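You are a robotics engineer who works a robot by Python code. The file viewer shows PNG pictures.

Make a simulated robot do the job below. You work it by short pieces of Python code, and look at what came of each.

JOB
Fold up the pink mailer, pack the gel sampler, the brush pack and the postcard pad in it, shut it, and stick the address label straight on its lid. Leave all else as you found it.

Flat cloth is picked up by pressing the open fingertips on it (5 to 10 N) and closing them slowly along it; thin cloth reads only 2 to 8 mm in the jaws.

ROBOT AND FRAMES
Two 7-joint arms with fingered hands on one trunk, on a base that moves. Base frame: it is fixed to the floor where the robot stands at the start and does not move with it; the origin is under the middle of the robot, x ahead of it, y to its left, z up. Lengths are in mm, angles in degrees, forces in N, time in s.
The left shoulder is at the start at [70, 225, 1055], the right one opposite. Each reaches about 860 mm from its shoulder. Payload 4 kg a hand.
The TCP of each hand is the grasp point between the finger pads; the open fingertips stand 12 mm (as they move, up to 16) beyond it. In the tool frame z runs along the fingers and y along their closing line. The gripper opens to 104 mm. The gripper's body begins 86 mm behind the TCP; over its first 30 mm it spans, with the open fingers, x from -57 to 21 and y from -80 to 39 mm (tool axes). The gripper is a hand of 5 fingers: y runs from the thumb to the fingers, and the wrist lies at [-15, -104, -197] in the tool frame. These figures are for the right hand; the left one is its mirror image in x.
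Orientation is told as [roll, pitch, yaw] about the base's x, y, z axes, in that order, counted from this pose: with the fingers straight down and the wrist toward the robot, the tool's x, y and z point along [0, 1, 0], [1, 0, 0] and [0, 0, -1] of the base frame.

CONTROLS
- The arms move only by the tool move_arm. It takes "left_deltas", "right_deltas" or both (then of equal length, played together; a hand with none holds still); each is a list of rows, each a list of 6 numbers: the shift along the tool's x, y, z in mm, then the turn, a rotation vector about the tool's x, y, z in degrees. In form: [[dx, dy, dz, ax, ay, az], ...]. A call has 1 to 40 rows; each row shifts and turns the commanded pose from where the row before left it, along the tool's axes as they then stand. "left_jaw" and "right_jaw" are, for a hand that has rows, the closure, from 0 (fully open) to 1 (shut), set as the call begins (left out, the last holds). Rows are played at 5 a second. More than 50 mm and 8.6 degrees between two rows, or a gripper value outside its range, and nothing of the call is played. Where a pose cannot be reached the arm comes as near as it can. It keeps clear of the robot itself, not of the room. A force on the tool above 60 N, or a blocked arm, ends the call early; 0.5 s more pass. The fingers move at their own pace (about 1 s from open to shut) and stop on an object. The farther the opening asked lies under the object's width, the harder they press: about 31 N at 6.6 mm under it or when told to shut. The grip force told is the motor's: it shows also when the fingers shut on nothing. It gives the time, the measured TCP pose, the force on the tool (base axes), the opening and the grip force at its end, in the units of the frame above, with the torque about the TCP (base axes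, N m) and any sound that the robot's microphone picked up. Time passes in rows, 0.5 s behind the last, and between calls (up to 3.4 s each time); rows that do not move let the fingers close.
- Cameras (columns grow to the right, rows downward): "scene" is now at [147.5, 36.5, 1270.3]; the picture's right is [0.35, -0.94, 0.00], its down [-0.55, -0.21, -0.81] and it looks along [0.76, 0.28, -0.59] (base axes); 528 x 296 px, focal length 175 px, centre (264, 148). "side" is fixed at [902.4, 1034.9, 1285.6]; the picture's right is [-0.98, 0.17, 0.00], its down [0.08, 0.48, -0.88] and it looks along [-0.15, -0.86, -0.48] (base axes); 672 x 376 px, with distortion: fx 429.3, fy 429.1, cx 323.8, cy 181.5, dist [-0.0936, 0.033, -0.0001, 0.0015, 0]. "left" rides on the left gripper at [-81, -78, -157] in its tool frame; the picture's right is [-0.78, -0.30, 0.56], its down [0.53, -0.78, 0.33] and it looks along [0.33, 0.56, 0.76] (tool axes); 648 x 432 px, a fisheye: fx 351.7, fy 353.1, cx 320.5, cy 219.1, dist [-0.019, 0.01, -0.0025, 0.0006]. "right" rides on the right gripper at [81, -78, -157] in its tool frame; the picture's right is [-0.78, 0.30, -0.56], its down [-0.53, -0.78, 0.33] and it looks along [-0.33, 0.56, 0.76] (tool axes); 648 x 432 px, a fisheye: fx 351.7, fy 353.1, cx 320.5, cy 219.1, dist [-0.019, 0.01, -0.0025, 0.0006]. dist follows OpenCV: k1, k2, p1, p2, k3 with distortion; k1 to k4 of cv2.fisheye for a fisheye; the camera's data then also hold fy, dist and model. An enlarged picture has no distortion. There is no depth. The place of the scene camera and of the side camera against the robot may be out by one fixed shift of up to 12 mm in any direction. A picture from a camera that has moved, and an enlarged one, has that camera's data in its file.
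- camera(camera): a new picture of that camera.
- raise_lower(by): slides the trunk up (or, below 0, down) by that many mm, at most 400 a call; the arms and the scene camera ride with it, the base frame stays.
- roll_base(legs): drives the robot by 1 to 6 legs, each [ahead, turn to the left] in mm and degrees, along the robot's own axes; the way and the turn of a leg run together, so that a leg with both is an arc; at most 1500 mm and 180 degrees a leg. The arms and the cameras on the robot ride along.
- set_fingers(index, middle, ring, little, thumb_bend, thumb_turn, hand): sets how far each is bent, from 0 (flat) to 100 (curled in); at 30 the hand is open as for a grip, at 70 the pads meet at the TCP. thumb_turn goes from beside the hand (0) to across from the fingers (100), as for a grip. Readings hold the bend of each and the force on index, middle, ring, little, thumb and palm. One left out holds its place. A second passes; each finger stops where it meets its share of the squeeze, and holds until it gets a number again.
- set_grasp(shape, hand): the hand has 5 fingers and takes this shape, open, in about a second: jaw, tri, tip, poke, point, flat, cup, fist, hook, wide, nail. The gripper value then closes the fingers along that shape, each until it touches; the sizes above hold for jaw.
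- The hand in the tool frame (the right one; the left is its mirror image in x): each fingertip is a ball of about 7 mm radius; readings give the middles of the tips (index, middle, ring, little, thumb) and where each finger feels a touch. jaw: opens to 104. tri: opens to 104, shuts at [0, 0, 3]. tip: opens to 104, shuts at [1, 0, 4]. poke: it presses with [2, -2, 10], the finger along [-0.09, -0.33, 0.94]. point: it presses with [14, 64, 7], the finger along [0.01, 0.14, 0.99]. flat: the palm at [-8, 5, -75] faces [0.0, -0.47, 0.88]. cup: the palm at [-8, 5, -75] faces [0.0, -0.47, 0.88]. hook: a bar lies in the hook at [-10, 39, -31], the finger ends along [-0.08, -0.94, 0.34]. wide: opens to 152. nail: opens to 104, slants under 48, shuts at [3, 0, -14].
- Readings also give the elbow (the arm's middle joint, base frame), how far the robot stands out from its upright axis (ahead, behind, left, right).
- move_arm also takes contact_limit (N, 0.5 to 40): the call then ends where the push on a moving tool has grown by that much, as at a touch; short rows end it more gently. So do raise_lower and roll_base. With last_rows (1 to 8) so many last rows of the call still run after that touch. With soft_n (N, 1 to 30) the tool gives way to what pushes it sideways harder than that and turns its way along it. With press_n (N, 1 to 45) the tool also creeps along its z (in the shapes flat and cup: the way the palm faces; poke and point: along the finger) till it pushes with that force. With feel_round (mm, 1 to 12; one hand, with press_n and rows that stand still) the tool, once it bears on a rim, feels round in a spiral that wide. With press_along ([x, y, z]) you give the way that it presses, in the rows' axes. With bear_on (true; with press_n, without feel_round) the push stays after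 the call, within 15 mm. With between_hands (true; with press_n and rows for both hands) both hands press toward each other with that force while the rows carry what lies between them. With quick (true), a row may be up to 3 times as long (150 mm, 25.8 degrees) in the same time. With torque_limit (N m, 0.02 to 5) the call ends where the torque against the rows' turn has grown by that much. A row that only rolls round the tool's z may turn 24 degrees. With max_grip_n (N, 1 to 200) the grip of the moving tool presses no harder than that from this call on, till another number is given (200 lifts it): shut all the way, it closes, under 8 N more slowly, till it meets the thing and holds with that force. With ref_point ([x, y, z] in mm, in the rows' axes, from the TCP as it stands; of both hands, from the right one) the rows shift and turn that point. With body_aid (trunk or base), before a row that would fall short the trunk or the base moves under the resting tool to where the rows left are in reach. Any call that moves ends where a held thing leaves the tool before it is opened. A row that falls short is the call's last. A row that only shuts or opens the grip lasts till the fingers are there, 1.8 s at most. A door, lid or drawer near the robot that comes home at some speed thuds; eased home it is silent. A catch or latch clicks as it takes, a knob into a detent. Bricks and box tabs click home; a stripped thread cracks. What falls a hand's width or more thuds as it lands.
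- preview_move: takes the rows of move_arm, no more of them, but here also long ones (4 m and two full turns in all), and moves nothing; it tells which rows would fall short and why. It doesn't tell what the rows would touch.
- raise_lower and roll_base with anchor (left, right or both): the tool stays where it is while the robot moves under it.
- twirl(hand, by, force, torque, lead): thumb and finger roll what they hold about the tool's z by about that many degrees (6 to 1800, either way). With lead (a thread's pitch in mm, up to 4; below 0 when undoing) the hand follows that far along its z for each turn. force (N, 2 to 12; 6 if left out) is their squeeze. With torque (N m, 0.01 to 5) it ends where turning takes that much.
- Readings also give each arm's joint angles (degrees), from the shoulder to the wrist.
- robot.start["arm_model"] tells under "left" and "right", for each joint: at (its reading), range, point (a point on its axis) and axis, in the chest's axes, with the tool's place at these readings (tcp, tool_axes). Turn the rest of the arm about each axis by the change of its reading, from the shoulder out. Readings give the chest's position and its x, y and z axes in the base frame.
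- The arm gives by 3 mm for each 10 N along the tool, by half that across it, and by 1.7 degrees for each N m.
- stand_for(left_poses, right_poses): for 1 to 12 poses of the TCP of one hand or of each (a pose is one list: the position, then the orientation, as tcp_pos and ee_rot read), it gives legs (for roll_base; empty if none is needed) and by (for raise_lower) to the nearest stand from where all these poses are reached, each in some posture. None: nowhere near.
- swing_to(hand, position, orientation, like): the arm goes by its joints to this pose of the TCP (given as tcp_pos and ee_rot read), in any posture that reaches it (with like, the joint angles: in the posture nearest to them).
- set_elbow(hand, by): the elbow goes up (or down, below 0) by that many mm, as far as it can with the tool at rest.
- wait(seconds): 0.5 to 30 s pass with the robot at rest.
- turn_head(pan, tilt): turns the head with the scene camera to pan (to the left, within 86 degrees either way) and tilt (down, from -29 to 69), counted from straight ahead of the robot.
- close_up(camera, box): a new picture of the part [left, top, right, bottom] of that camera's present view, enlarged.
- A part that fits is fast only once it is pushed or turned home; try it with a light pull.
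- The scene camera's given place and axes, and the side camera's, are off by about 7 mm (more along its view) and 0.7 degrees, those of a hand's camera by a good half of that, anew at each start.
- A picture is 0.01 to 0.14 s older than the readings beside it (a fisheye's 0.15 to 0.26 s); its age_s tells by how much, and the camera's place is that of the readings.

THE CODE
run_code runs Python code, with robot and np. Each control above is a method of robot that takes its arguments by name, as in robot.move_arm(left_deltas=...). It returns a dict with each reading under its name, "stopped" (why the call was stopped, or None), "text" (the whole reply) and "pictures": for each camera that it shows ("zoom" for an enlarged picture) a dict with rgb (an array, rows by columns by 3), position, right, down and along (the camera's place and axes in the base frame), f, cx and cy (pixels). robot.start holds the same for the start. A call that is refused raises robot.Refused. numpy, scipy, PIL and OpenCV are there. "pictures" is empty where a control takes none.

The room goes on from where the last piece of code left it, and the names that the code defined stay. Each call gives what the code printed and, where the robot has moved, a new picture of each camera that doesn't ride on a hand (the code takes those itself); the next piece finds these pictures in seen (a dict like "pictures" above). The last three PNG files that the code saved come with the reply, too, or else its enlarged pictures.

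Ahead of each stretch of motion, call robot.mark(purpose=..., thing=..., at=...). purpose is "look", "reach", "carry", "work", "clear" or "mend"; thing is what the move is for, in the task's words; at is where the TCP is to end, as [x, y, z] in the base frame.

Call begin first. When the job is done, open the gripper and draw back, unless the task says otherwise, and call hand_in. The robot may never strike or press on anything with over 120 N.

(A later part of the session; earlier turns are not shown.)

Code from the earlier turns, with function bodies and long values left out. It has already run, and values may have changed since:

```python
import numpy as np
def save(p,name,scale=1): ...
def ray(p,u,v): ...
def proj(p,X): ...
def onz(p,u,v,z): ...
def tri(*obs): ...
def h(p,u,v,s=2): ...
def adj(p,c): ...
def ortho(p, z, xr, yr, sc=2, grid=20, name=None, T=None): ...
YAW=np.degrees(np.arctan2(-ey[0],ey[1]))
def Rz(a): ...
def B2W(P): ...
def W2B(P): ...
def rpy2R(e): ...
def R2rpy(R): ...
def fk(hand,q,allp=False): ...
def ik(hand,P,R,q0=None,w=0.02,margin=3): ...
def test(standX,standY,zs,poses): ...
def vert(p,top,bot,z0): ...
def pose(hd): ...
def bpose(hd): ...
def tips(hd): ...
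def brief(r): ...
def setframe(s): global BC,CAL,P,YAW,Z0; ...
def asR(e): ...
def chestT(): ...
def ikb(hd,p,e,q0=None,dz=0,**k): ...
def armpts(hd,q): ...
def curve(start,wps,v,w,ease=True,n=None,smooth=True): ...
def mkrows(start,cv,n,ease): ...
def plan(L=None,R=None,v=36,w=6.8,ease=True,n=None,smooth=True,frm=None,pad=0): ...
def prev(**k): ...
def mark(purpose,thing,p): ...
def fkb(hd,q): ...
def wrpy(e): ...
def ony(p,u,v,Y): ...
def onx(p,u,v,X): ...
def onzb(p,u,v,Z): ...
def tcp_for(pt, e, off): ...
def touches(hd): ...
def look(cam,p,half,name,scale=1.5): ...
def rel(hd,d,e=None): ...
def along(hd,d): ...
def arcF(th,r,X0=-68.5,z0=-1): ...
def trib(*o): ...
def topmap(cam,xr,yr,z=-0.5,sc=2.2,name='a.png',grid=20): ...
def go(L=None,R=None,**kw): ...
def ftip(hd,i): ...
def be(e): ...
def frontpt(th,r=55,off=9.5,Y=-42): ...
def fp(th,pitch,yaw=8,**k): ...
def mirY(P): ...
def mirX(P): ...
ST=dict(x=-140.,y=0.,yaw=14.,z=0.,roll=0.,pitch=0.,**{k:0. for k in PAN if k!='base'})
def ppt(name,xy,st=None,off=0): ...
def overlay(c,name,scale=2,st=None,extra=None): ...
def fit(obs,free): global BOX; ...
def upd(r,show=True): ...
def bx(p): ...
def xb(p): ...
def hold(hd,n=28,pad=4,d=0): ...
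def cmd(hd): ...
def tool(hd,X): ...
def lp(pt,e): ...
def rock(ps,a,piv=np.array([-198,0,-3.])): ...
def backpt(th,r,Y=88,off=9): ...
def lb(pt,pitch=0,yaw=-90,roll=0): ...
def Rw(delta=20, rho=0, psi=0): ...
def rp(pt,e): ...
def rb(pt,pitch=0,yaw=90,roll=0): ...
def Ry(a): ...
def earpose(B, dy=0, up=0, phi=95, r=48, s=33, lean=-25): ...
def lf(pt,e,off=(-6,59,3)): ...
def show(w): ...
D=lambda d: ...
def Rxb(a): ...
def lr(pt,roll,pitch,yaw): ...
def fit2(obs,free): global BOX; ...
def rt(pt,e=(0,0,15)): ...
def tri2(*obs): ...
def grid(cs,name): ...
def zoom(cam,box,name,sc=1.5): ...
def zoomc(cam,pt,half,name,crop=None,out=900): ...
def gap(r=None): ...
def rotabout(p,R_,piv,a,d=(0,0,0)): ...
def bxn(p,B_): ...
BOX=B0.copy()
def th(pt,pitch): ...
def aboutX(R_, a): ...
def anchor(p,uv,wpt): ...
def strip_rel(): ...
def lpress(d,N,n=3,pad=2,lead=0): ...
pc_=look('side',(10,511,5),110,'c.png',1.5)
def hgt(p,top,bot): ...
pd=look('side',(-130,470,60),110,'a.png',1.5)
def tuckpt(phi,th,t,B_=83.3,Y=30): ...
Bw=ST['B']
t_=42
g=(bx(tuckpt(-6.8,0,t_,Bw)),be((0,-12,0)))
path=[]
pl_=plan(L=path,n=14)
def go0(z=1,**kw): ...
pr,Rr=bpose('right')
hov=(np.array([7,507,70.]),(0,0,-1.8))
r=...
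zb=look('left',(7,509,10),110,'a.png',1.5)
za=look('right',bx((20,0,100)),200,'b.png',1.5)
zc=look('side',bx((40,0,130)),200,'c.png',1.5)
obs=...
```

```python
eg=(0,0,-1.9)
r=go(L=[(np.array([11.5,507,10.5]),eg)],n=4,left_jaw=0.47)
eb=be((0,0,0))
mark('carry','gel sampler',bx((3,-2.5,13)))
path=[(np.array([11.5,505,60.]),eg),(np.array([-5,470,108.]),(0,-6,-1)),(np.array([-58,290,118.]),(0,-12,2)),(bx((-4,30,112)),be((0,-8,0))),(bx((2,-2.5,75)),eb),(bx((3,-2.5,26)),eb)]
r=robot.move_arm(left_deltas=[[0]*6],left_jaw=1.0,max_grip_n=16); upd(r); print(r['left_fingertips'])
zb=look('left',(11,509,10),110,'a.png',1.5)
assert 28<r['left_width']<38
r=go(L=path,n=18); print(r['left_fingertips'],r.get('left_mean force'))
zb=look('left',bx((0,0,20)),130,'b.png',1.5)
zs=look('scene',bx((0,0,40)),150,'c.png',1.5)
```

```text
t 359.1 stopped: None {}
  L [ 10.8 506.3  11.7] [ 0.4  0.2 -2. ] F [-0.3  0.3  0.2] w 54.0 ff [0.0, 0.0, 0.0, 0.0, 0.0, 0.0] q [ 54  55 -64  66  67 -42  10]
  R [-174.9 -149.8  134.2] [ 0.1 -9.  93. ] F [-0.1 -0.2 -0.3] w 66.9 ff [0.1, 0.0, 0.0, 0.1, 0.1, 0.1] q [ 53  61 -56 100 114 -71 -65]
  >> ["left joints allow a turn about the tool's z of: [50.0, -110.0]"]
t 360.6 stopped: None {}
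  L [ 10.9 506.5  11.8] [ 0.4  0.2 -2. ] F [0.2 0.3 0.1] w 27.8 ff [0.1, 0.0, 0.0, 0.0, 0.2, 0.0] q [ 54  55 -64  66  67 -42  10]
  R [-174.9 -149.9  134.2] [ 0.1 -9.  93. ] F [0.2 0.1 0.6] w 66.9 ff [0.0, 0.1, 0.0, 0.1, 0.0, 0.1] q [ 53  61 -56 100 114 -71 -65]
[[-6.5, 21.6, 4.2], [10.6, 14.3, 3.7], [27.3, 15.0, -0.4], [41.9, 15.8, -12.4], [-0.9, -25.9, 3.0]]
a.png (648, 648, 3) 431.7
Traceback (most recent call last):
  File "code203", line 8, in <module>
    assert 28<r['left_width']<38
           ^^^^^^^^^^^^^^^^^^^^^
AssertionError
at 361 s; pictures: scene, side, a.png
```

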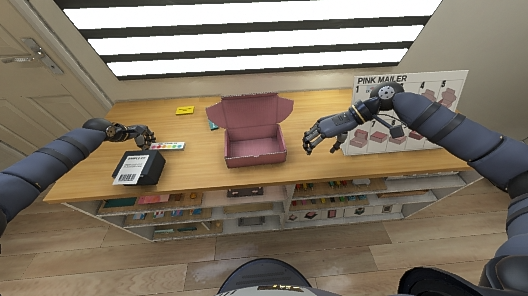

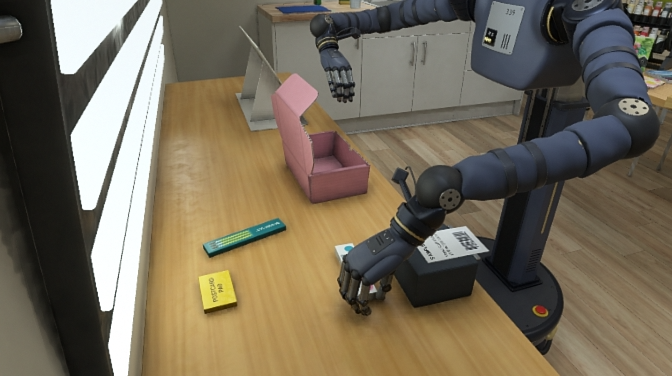

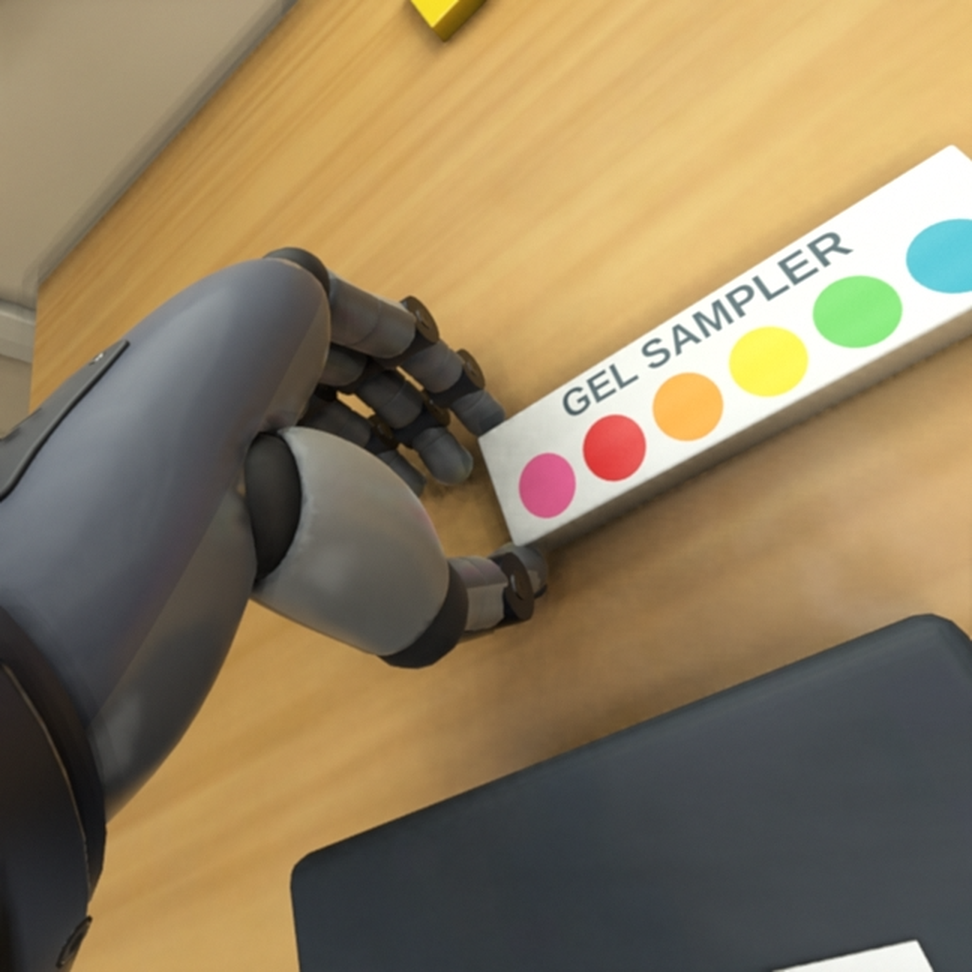

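```python
print(r['text'][:600])
r=robot.wait(seconds=0.5); upd(r); print(r['left_fingertips'],r.get('left_touch'))
zb=look('left',(11,450,10),130,'a.png',1.5)
zc=look('side',(10,450,10),130,'b.png',1.5)
zs=look('scene',(10,450,10),110,'c.png',1.5)
```

```text
time: 360.6
left_tcp_pos: [744.3, 524.6, 775.1]
left_ee_rot: [0.4, 0.2, 5.8]
left_contact_force: [0.2, 0.3, 0.1]
left_mean force: [0.11, -0.1, 0.08]
left_wrist_torque: [0.03, -0.01, -0.02]
left_width: 27.8
left_grasp_force: 0.1
left_shape: jaw
left_bend: [58.0, 64.0, 64.0, 65.0, 57.0, 100.0]
left_finger forces: [0.1, 0.0, 0.0, 0.0, 0.2, 0.0]
left_fingertips: [[-6.5, 21.6, 4.2], [10.6, 14.3, 3.7], [27.3, 15.0, -0.4], [41.9, 15.8, -12.4], [-0.9, -25.9, 3.0]]
left_joint angles: [53.8, 54.6, -63.9, 65.9, 66.7, -41.6, 10.3]
left_elbow: [338.0, 514.5, 1043.9]
right_tcp_pos: [649.1, -150.9, 897.5]
ri
t 361.9 stopped: None {}
  L [ 10.9 506.3  11.8] [ 0.4  0.2 -2. ] F [ 0.3 -0.1  0.8] w 8.0 ff [0.0, 0.0, 0.0, 0.0, 0.0, 0.0] q [ 54  55 -64  66  67 -42  10]
  R [-174.9 -149.9  134.2] [ 0.1 -9.  93. ] F [-0.6  1.   0. ] w 66.9 ff [0.1, 0.1, 0.1, 0.1, 0.0, 0.0] q [ 53  61 -56 100 114 -71 -65]
[[-5.9, 10.6, 3.7], [11.4, 1.7, 2.4], [27.7, 5.5, 1.2], [42.2, 6.8, -11.9], [-0.5, -8.0, 1.4]] None
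a.png (648, 648, 3) 151.1
b.png (378, 672, 3) 1093.4
c.png (296, 528, 3) 1152.3
at 362 s; pictures: scene, side, a.png, b.png, c.png
```

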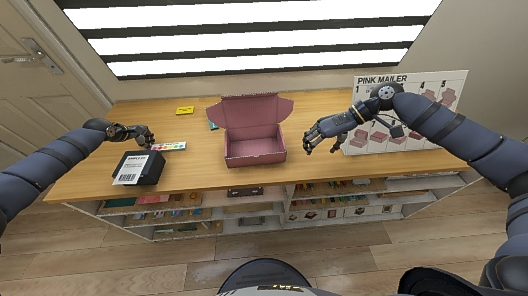

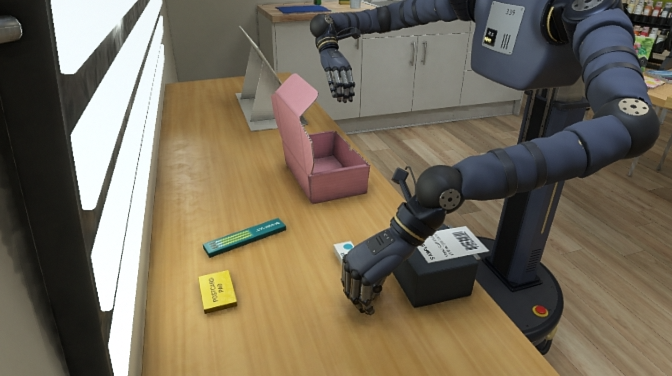

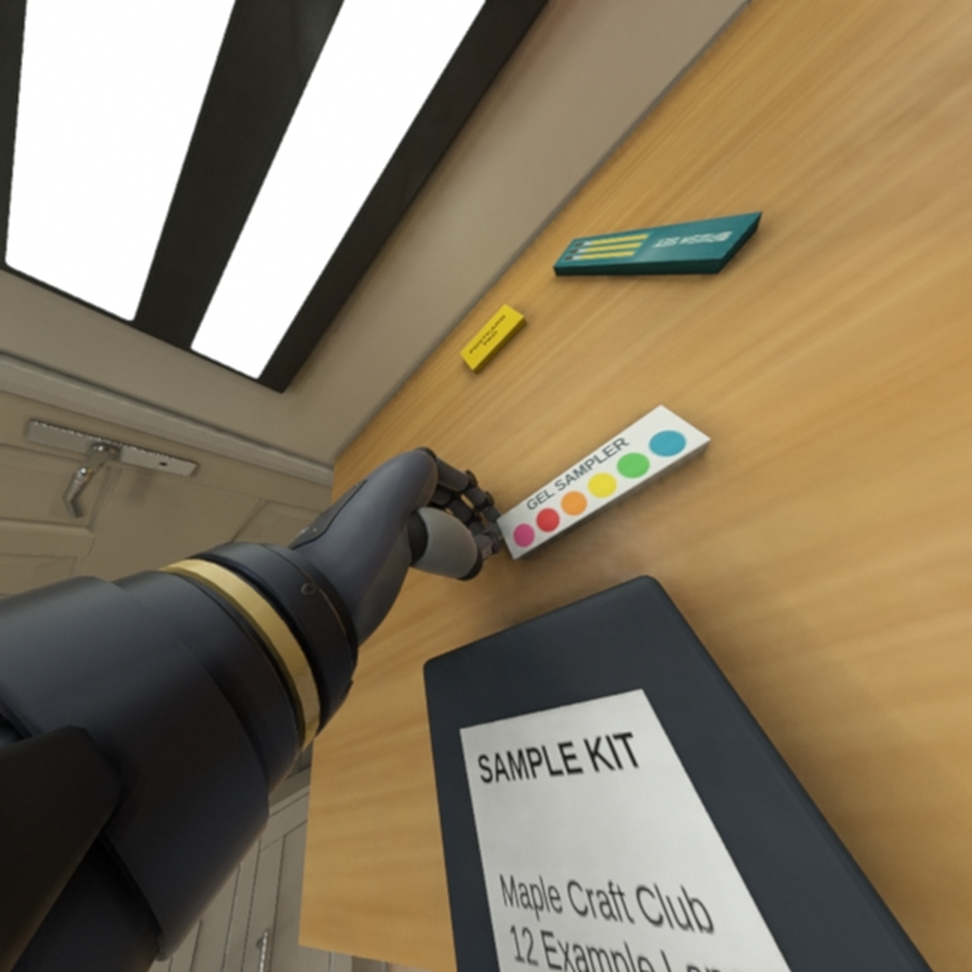

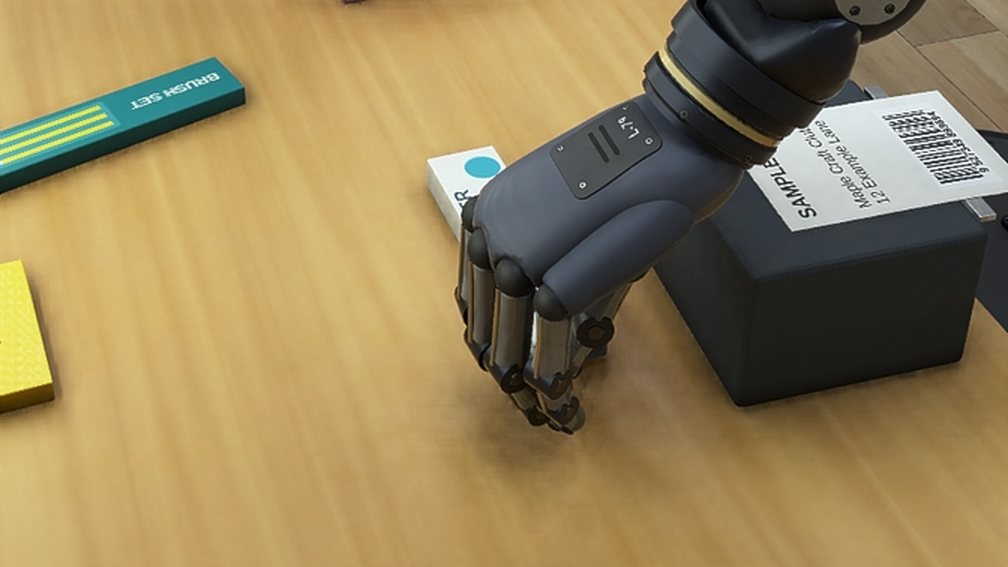

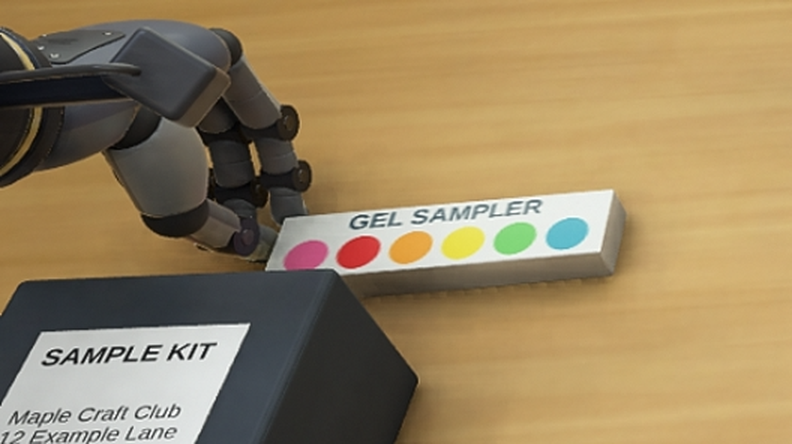

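```python
C=np.array([onzb(*h(zb,*uv,1.5),12.8) for uv in [(662,405),(710,438),(513,558),(497,519)]]); print(C.round(1))
C2=np.array([onzb(*h(zs,*uv,1.5),12.8) for uv in [(613,189),(600,252),(284,218)]]); print(C2.round(1))
print([onzb(*h(zc,*uv,1.5),12.8).round(1) for uv in [(427,159),(498,147)]])
cen=C.mean(0); d=(C[2]+C[3]-C[0]-C[1]); yaw=np.degrees(np.arctan2(d[1],d[0]))-90; print(cen,yaw)
```

```text
[[ 20.3 358.1  12.8]
 [-13.5 357.2  12.8]
 [-16.7 495.4  12.8]
 [ 17.7 495.3  12.8]]
[[ 18.5 359.   12.8]
 [-17.  357.4  12.8]
 [ 14.1 496.8  12.8]]
[array([ 16.6, 359.3,  12.8]), array([-21. , 360.6,  12.8])]
[  1.94 426.49  12.8 ] 1.1970097909464812
at 362 s; pictures: none, as the robot has not moved
```

```python
eg=(0,0,1.2)
g=np.array([1.5,423,11.])
mark('mend','gel sampler',g)
r=go0(z=1,L=[(np.array([6,490,24.]),eg),(np.array([2,445,26.]),eg),(g,eg)],n=5,left_jaw=0.46,max_grip_n=200)
za=look('left',(2,426,10),100,'a.png',1.5)
r=robot.move_arm(left_deltas=[[0]*6],left_jaw=0.695); upd(r); print(r['left_fingertips'],r.get('left_touch'))
zb=look('left',(2,426,10),100,'b.png',1.5)
```

```text
t 364.4 stopped: None {}
  L [  2.8 422.2  10. ] [ 0.  -0.1  1.3] F [ 0.2 -0.2 -1.2] w 55.3 ff [0.1, 0.1, 0.0, 0.0, 0.0, 0.0] q [ 53  53 -66  79  49 -47  35]
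  R [-174.5 -150.   134.1] [ 0.1 -9.  93. ] F [ 0.6  0.6 -0.7] w 66.9 ff [0.0, 0.1, 0.0, 0.0, 0.0, 0.0] q [ 54  61 -56 100 114 -71 -65]
a.png (648, 648, 3) 486.7
t 365.7 stopped: None {}
  L [  2.7 422.6   9.8] [ 0.  -0.2  1.3] F [0.2 0.5 0.9] w 31.5 ff [8.3, 4.1, 2.2, 0.1, 14.7, 0.0] q [ 53  53 -66  79  49 -47  35]
  R [-174.9 -149.9  134.2] [ 0.1 -9.  93. ] F [-0.5 -0.3 -0.2] w 66.9 ff [0.1, 0.1, 0.1, 0.1, 0.0, 0.0] q [ 54  61 -56 100 114 -71 -65]
[[-5.4, 22.8, 4.0], [10.8, 23.2, 4.2], [28.9, 23.2, -0.5], [42.2, 20.9, -12.0], [-1.0, -22.8, 2.8]] [[-5.4, 18.3, 4.2], [12.1, 18.3, 2.3], [28.0, 18.2, 0.7], None, [-1.5, -18.2, 2.1]]
b.png (648, 648, 3) 485.7
at 366 s; pictures: scene, side, a.png, b.png
```

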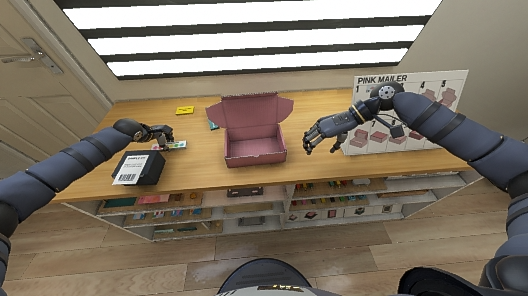

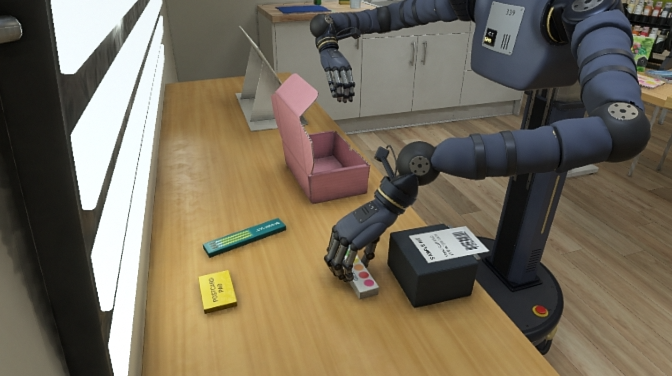

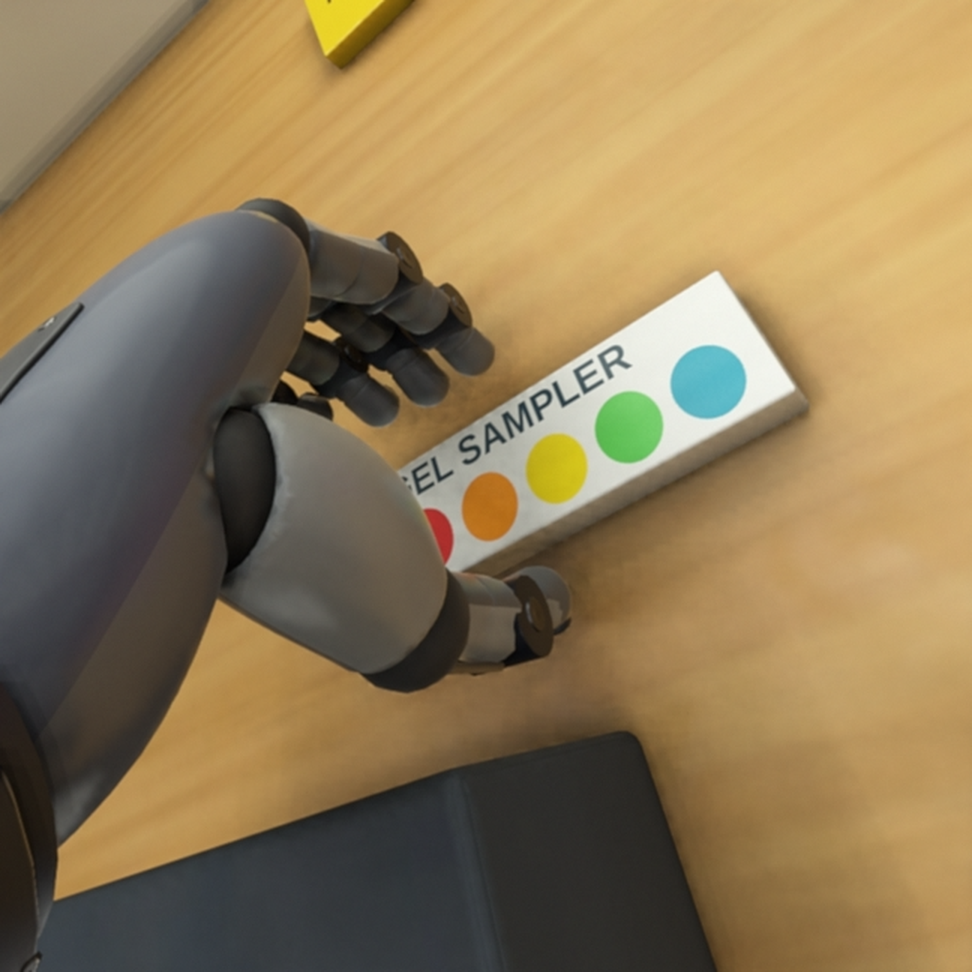

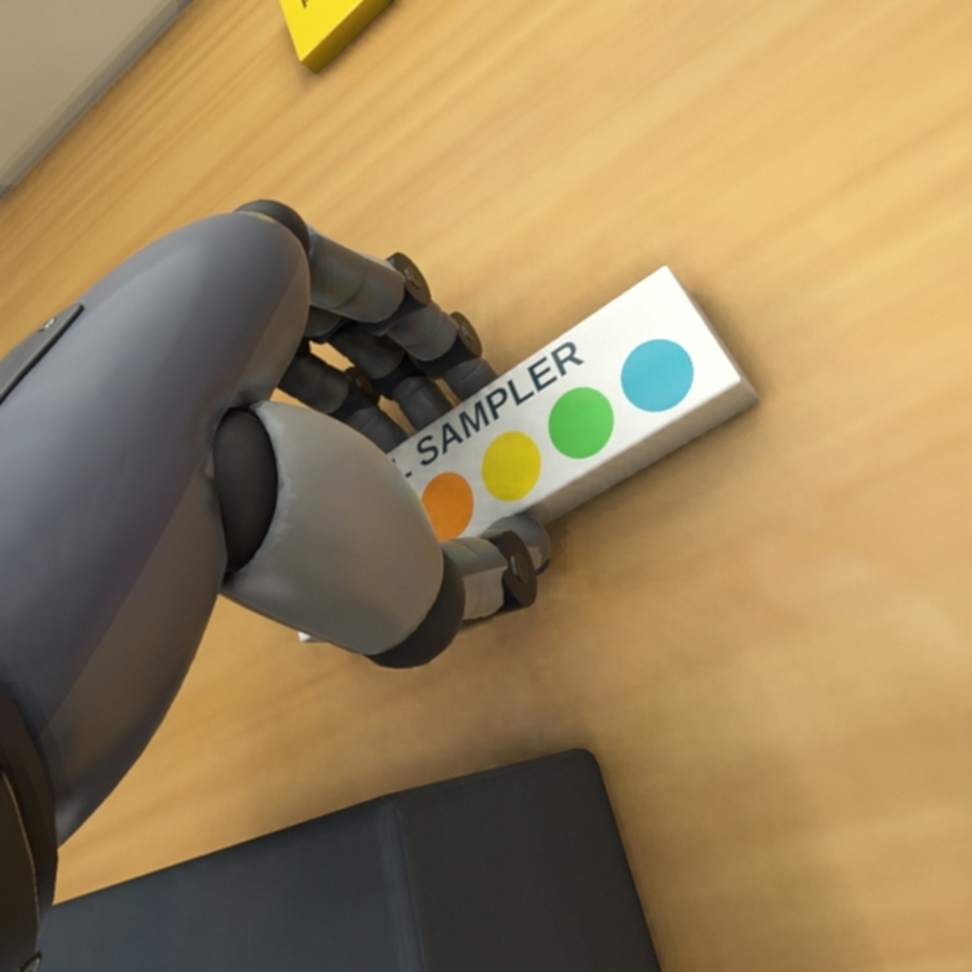

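```python
def intool(p,uv,ztop_tool,hd='left'):
    o,d=ray(*h(p,*uv,1.5)); P_,R_=bpose(hd); o=R_.T@(W2B(o)-P_); d=R_.T@(Rz(-YAW)@d); s=(ztop_tool-o[2])/d[2]; return (o+s*d).round(1)
print(intool(zb,(667,266),-3),intool(zb,(744,377),-3))
mark('carry','gel sampler',bx((3,-2.5,13)))
r=go(L=[(np.array([2,420,45.]),eg)],n=2,pad=1)
zb=look('left',(2,420,45),100,'b.png',1.5); print(r.get('left_mean force'))
```

```text
[-65.8  21.3  -3. ] [-67.4 -12.8  -3. ]
t 366.8 stopped: None {}
  L [  3.3 421.3  46.2] [ 0.  -0.2  1.3] F [-0.2  0.9 -1.1] w 33.9 ff [2.3, 1.1, 0.7, 0.1, 4.1, 0.0] q [ 56  54 -65  83  51 -52  35]
  R [-174.8 -149.8  134.2] [ 0.1 -9.  93. ] F [0.9 0.2 0.7] w 66.9 ff [0.1, 0.0, 0.1, 0.1, 0.1, 0.0] q [ 54  61 -56 100 114 -71 -65]
  >> ["left joints allow a turn about the tool's z of: [80.0, -120.0]"]
b.png (648, 648, 3) 481.4
None
at 367 s; pictures: scene, side, b.png
```

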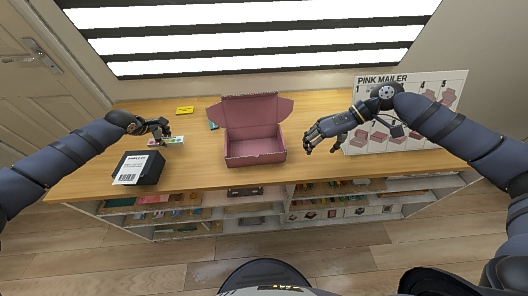

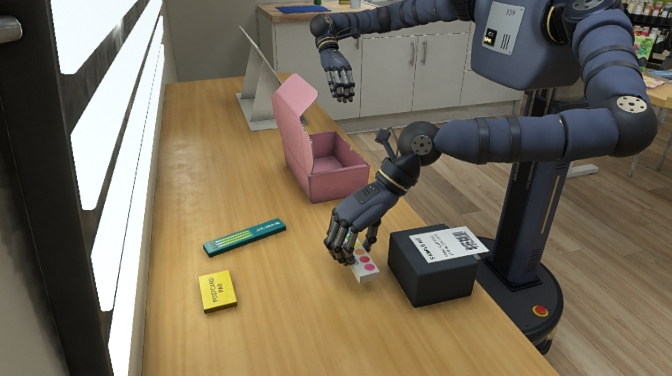

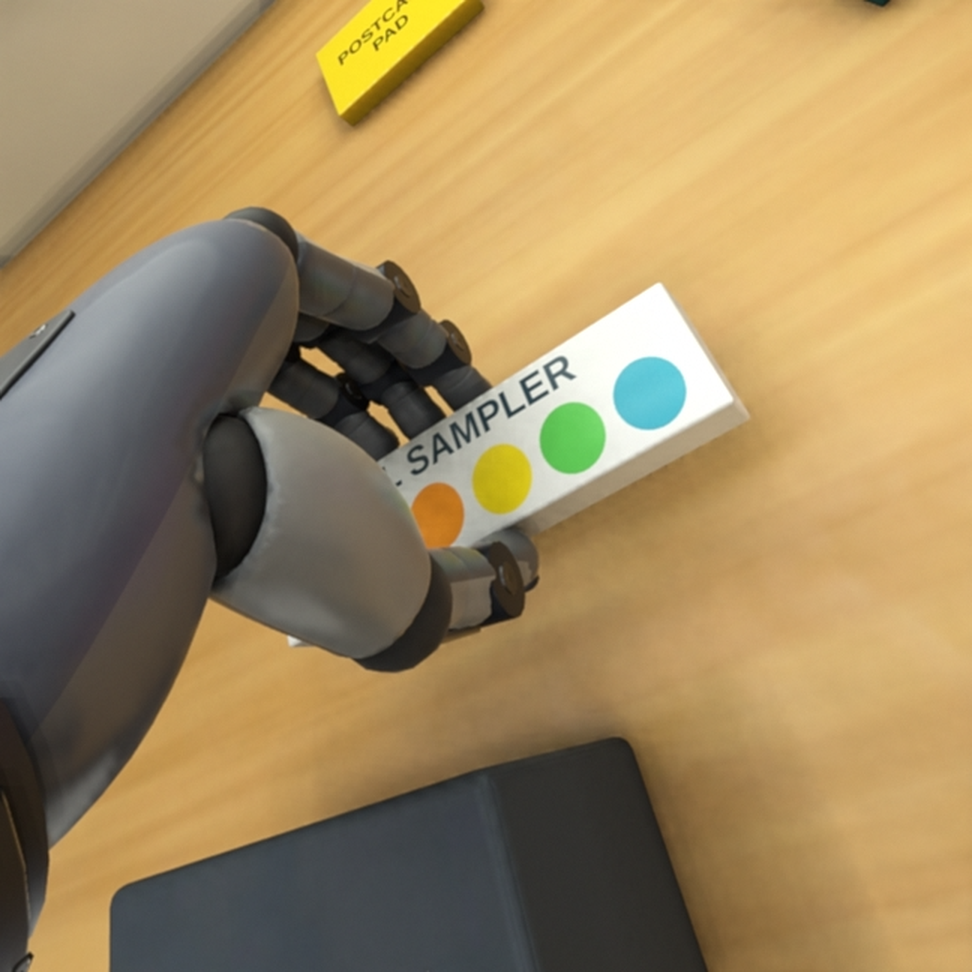

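```python
r=robot.wait(seconds=0.5); upd(r); print(r.get('left_mean force'),r['left_grasp_force'],r['left_fingertips'])
zb=look('left',(2,420,45),100,'b.png',1.5)
```

```text
t 367.3 stopped: None {}
  L [  3.3 421.2  46.1] [ 0.  -0.2  1.3] F [0.3 0.5 0.4] w 31.4 ff [3.5, 2.0, 0.6, 0.1, 6.4, 0.1] q [ 56  54 -65  83  51 -52  35]
  R [-174.8 -149.8  134.2] [ 0.1 -9.  93. ] F [ 0.1 -0.  -0.3] w 66.9 ff [0.0, 0.1, 0.0, 0.1, 0.0, 0.0] q [ 54  61 -56 100 114 -71 -65]
[0.16, -0.44, -0.54] 4.0 [[-6.3, 21.8, 4.8], [10.8, 23.2, 4.2], [26.9, 22.6, -0.7], [40.9, 18.8, -11.6], [-0.4, -23.3, 2.7]]
b.png (648, 648, 3) 481.2
at 367 s; pictures: scene, side, b.png
```

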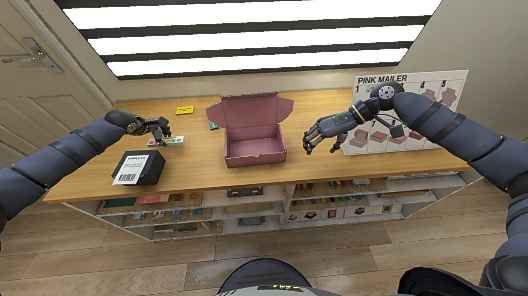

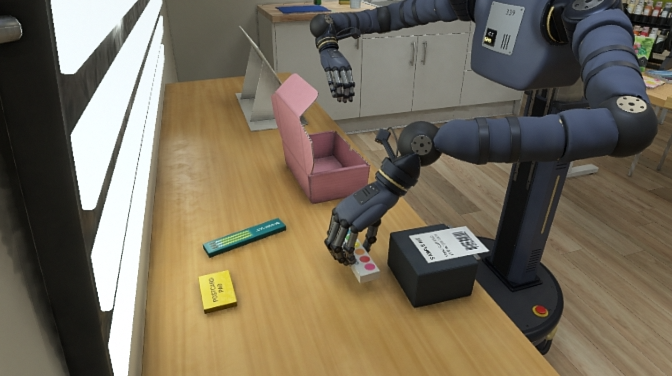

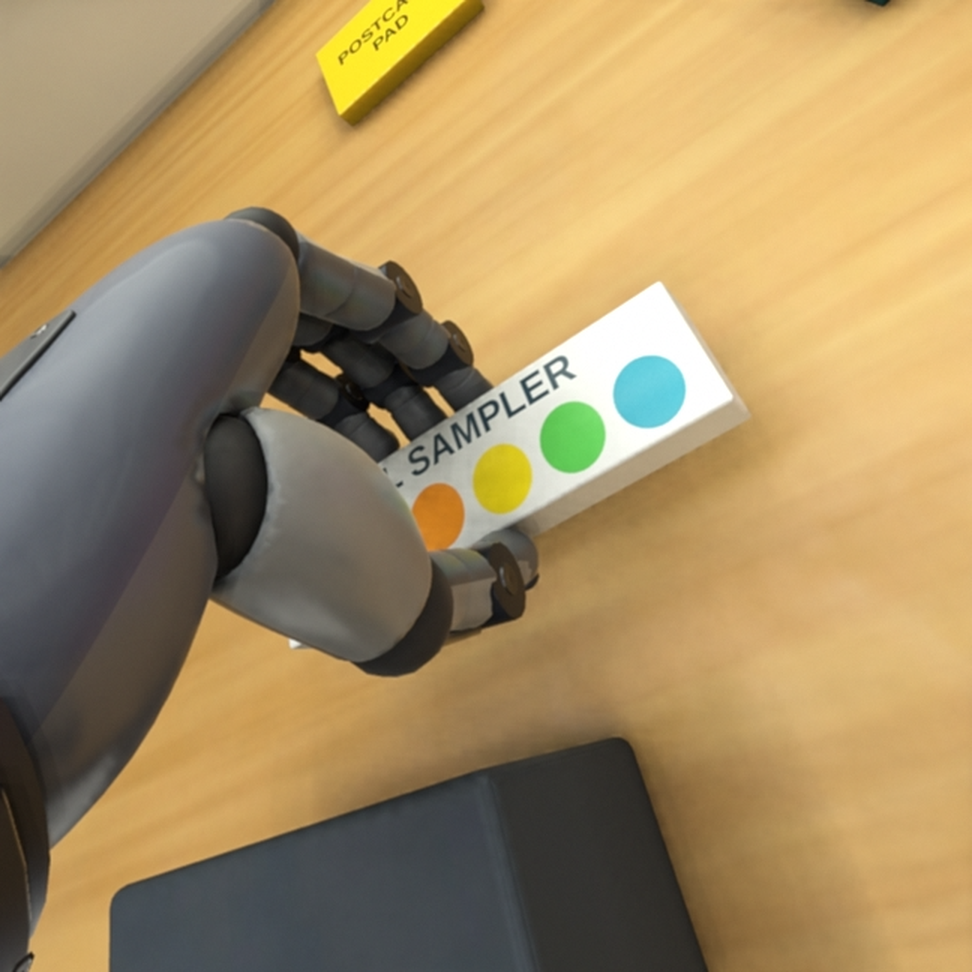

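```python
eb=be((0,0,0))
path=[(np.array([-12,395,98.]),(0,-4,1.5)),(np.array([-58,290,116.]),(0,-10,2.5)),(bx((-4,30,112)),be((0,-7,0))),(bx((1,-2.5,75)),eb),(bx((1,-2.5,22)),eb)]
r=go(L=path,n=17); print(r['left_fingertips'])
zb=look('left',bx((0,0,20)),130,'b.png',1.5)
zs=look('scene',bx((0,0,40)),150,'c.png',1.5)
```

```text
t 371.2 stopped: None {}
  L [-54.5  62.6  22. ] [-0.2  0.6  3.3] F [ 0.8  0.4 -0.7] w 31.5 ff [1.2, 0.4, 0.4, 0.1, 1.9, 0.0] q [ 56  14 -75  86  22 -81  73]
  R [-174.7 -150.   134.2] [ 0.1 -9.  93. ] F [ 0.  -0.6  0.2] w 66.9 ff [0.0, 0.1, 0.0, 0.1, 0.1, 0.0] q [ 55  61 -58 100 115 -71 -65]
  >> ["left joints allow a turn about the tool's z of: [130.0, -80.0]"]
[[-6.3, 21.8, 4.8], [10.8, 23.2, 4.2], [26.9, 22.1, 1.2], [40.9, 18.8, -11.6], [0.2, -26.6, 3.0]]
b.png (648, 648, 3) 344.1
c.png (296, 528, 3) 688.9
at 371 s; pictures: scene, side, b.png, c.png
```

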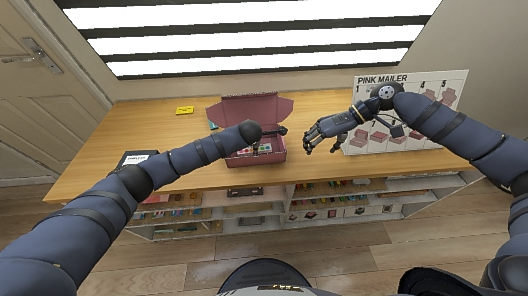

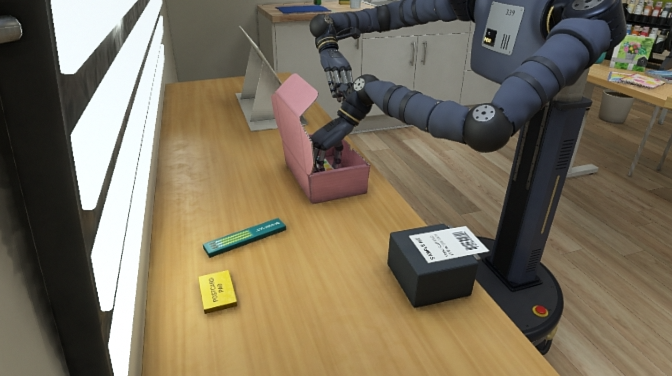

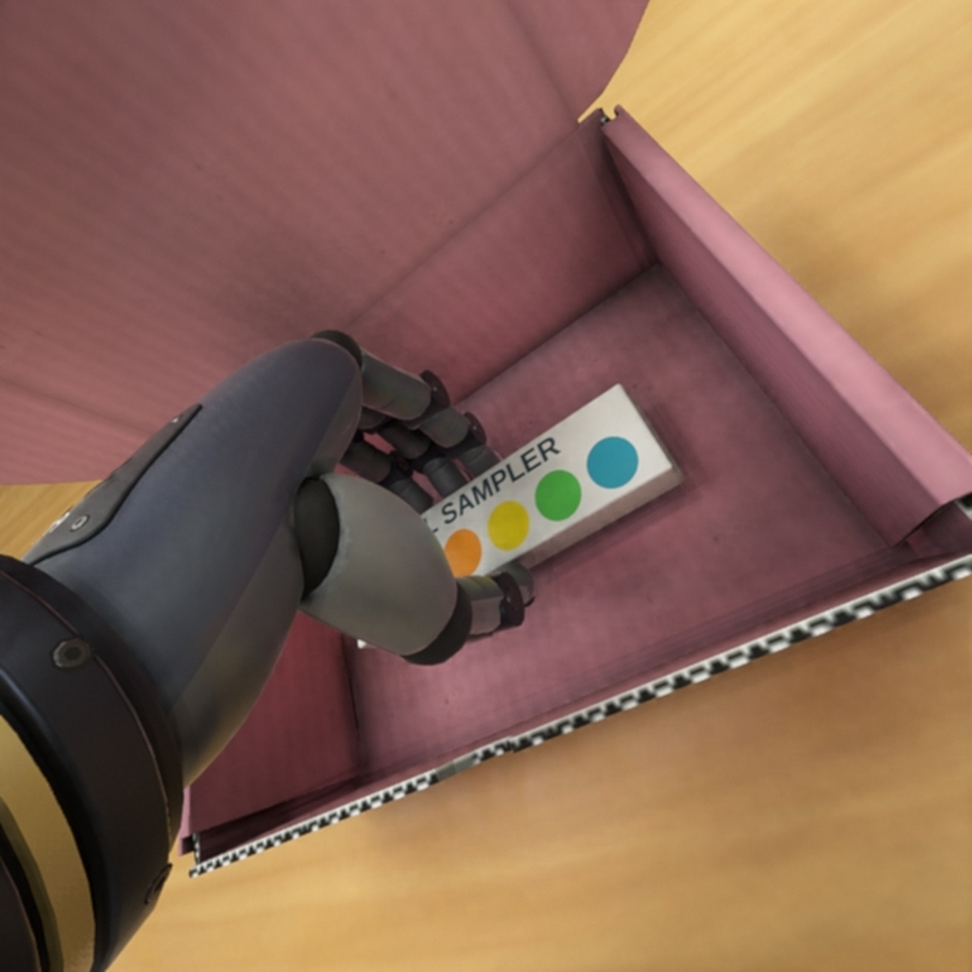

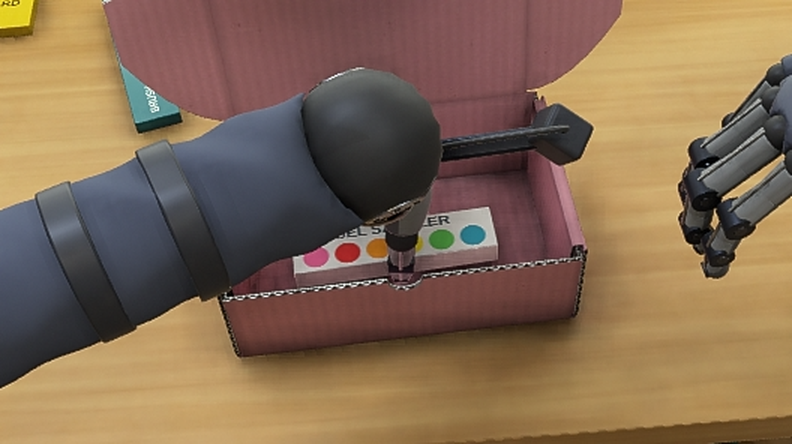

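```python
print(intool(zb,(620,383),-3),intool(zb,(674,466),-3))
r=go(L=[(bx((5,-2.5,12.5)),eb)],n=2,pad=1)
mark('clear','gel sampler',np.array([-62,335,122.]))
path=[(bx((5,-2.5,60)),eb),(bx((-3,25,108)),be((0,-5,-5))),(np.array([-75,230,122.]),(0,-6,-35)),(np.array([-62,335,120.]),(0,-3,-68))]
r=go0(z=1,L=path,n=13,left_jaw=0.52)
mark('reach','brush pack',np.array([176,272,8.]))
r=robot.roll_base(legs=[[130,0]]); upd(r); print(r['robot x, y, heading'])
zs=look('scene',bx((0,0,40)),150,'a.png',1.5)
zb=look('left',(176,272,10),130,'b.png',1.5)
```

```text
[-68.7  17.1  -3. ] [-69.4 -17.2  -3. ]
t 372.0 stopped: None {}
  L [-49.   61.7  15.2] [ 0.3 -0.2  3.1] F [-1.3 -0.2  0.8] w 29.4 ff [0.9, 0.2, 0.2, 0.0, 2.4, 0.0] q [ 56  13 -75  84  21 -79  72]
  R [-175.3 -150.1  134.5] [ 0.1 -9.  93. ] F [ 0.3  0.1 -0.4] w 66.9 ff [0.0, 0.0, 0.1, 0.0, 0.0, 0.1] q [ 55  61 -58 100 115 -71 -65]
  >> ["left joints allow a turn about the tool's z of: [130.0, -80.0]"]
t 376.1 stopped: None {}
  L [-62.7 333.9 118.1] [  0.   -3.2 -67.7] F [-0.2  0.7  0. ] w 49.4 ff [0.0, 0.0, 0.1, 0.1, 0.0, 0.1] q [ 62  56 -63  84 104 -63 -51]
  R [-174.9 -149.9  134.3] [ 0.1 -9.  93. ] F [-0.4 -0.  -0.4] w 66.9 ff [0.0, 0.0, 0.0, 0.1, 0.0, 0.0] q [ 55  61 -58 100 115 -71 -65]
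t 378.0 stopped: None {}
  L [ 66.9 333.3 119.1] [  0.1  -3.1 -67.6] F [-1.  -0.2 -0.6] w 49.4 ff [0.0, 0.0, 0.0, 0.1, 0.1, 0.0] q [ 62  56 -63  84 104 -63 -50]
  R [ -45.6 -148.9  136.1] [ 0.1 -9.1 93.1] F [-0.3  0.1  0. ] w 66.9 ff [0.0, 0.0, 0.0, 0.0, 0.1, 0.0] q [ 55  61 -58 100 115 -71 -65]
[290.8, 18.4, 7.6]
a.png (296, 528, 3) 615.2
b.png (648, 648, 3) 769.4
at 378 s; pictures: scene, side, a.png, b.png
```

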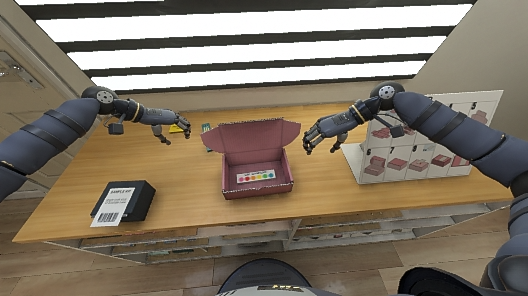

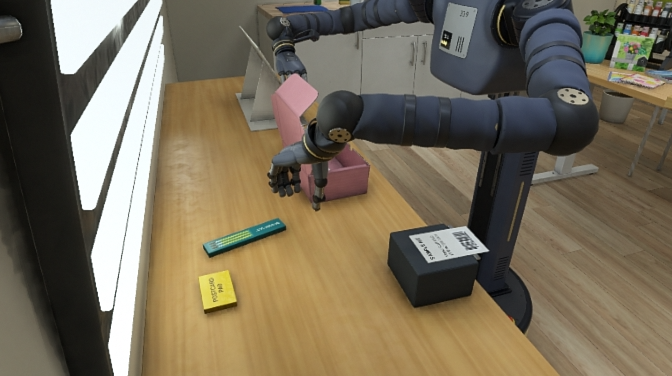

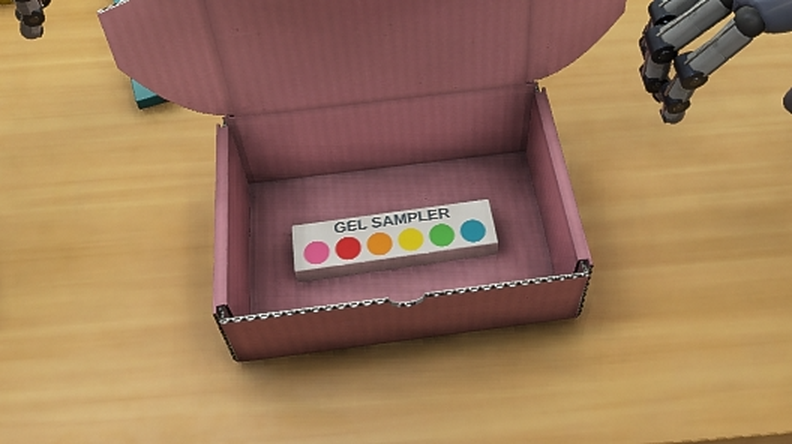

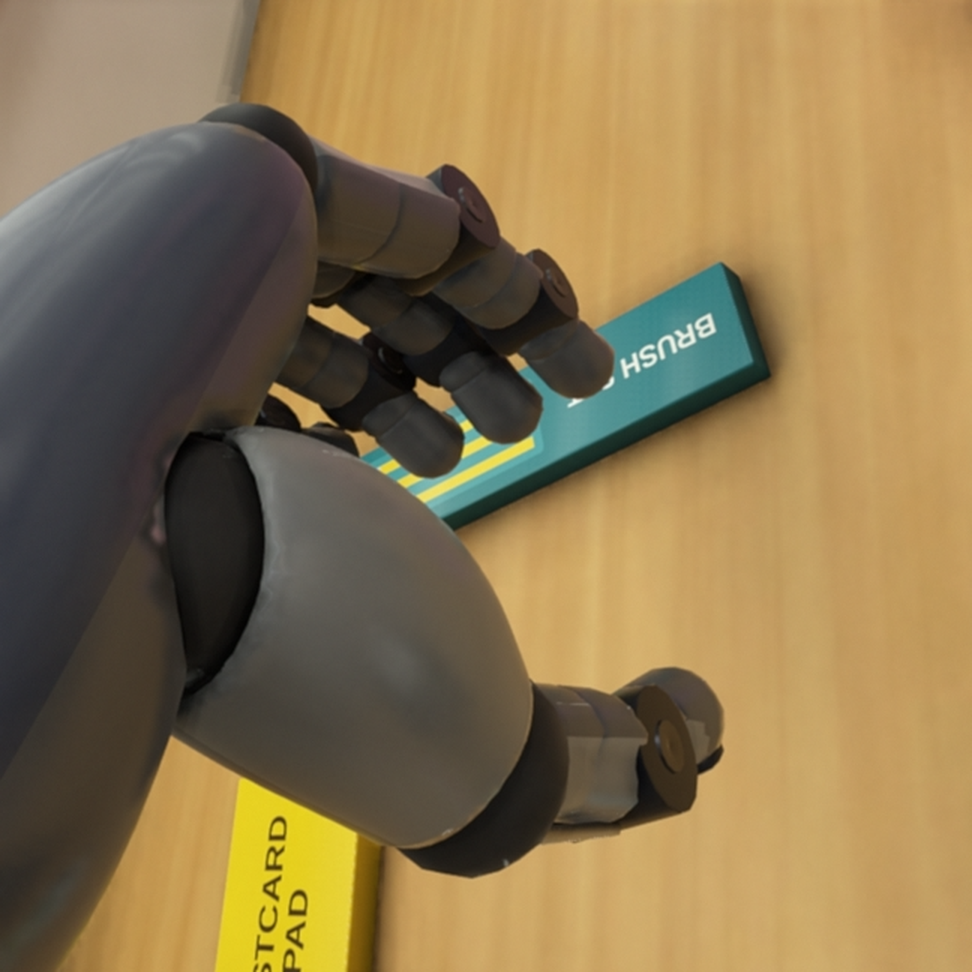

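```python
import inspect
print(BOX, ST)
print(bpose('left'), bpose('right'))
```

```text
[-53.3   64.21   3.48] {'x': -53.30333890222654, 'y': 64.20566080361073, 'yaw': 3.4797386794450036, 'z': 0, 'roll': 0, 'pitch': 0, 'F': 84.26380790915255, 'B': 83.29893644135547, 'lid': 0.9608386533287907, 'tuck': 56.15807929003556, 'eFL': 90, 'eBL': 90, 'dL': 3.6229878001103053, 'oL': 90, 'sL': 88, 'iL': 92, 'eFR': 90, 'eBR': 90, 'dR': -2.075782996561301, 'oR': 90, 'sR': 88, 'iR': 92}
(array([ 66.89, 333.3 , 119.12]), array([[ 0.92,  0.38,  0.02],
       [ 0.38, -0.92, -0.05],
       [ 0.  ,  0.05, -1.  ]])) (array([ -45.57, -148.91,  136.12]), array([[-1.  , -0.05, -0.01],
       [-0.05,  0.99,  0.16],
       [ 0.  ,  0.16, -0.99]]))
at 378 s; pictures: none, as the robot has not moved
```

```python
zb=look('left',(175.7,271.9,9),130,'zb.png',1.5)
zs=look('side',(120,300,9),170,'zs.png',1.5)
zc=look('scene',(50,200,9),250,'zc.png',1.5)
```

```text
zb.png (648, 648, 3) 771.1
zs.png (378, 672, 3) 934.5
zc.png (296, 528, 3) 426.9
at 378 s; pictures: zb.png, zs.png, zc.png
```

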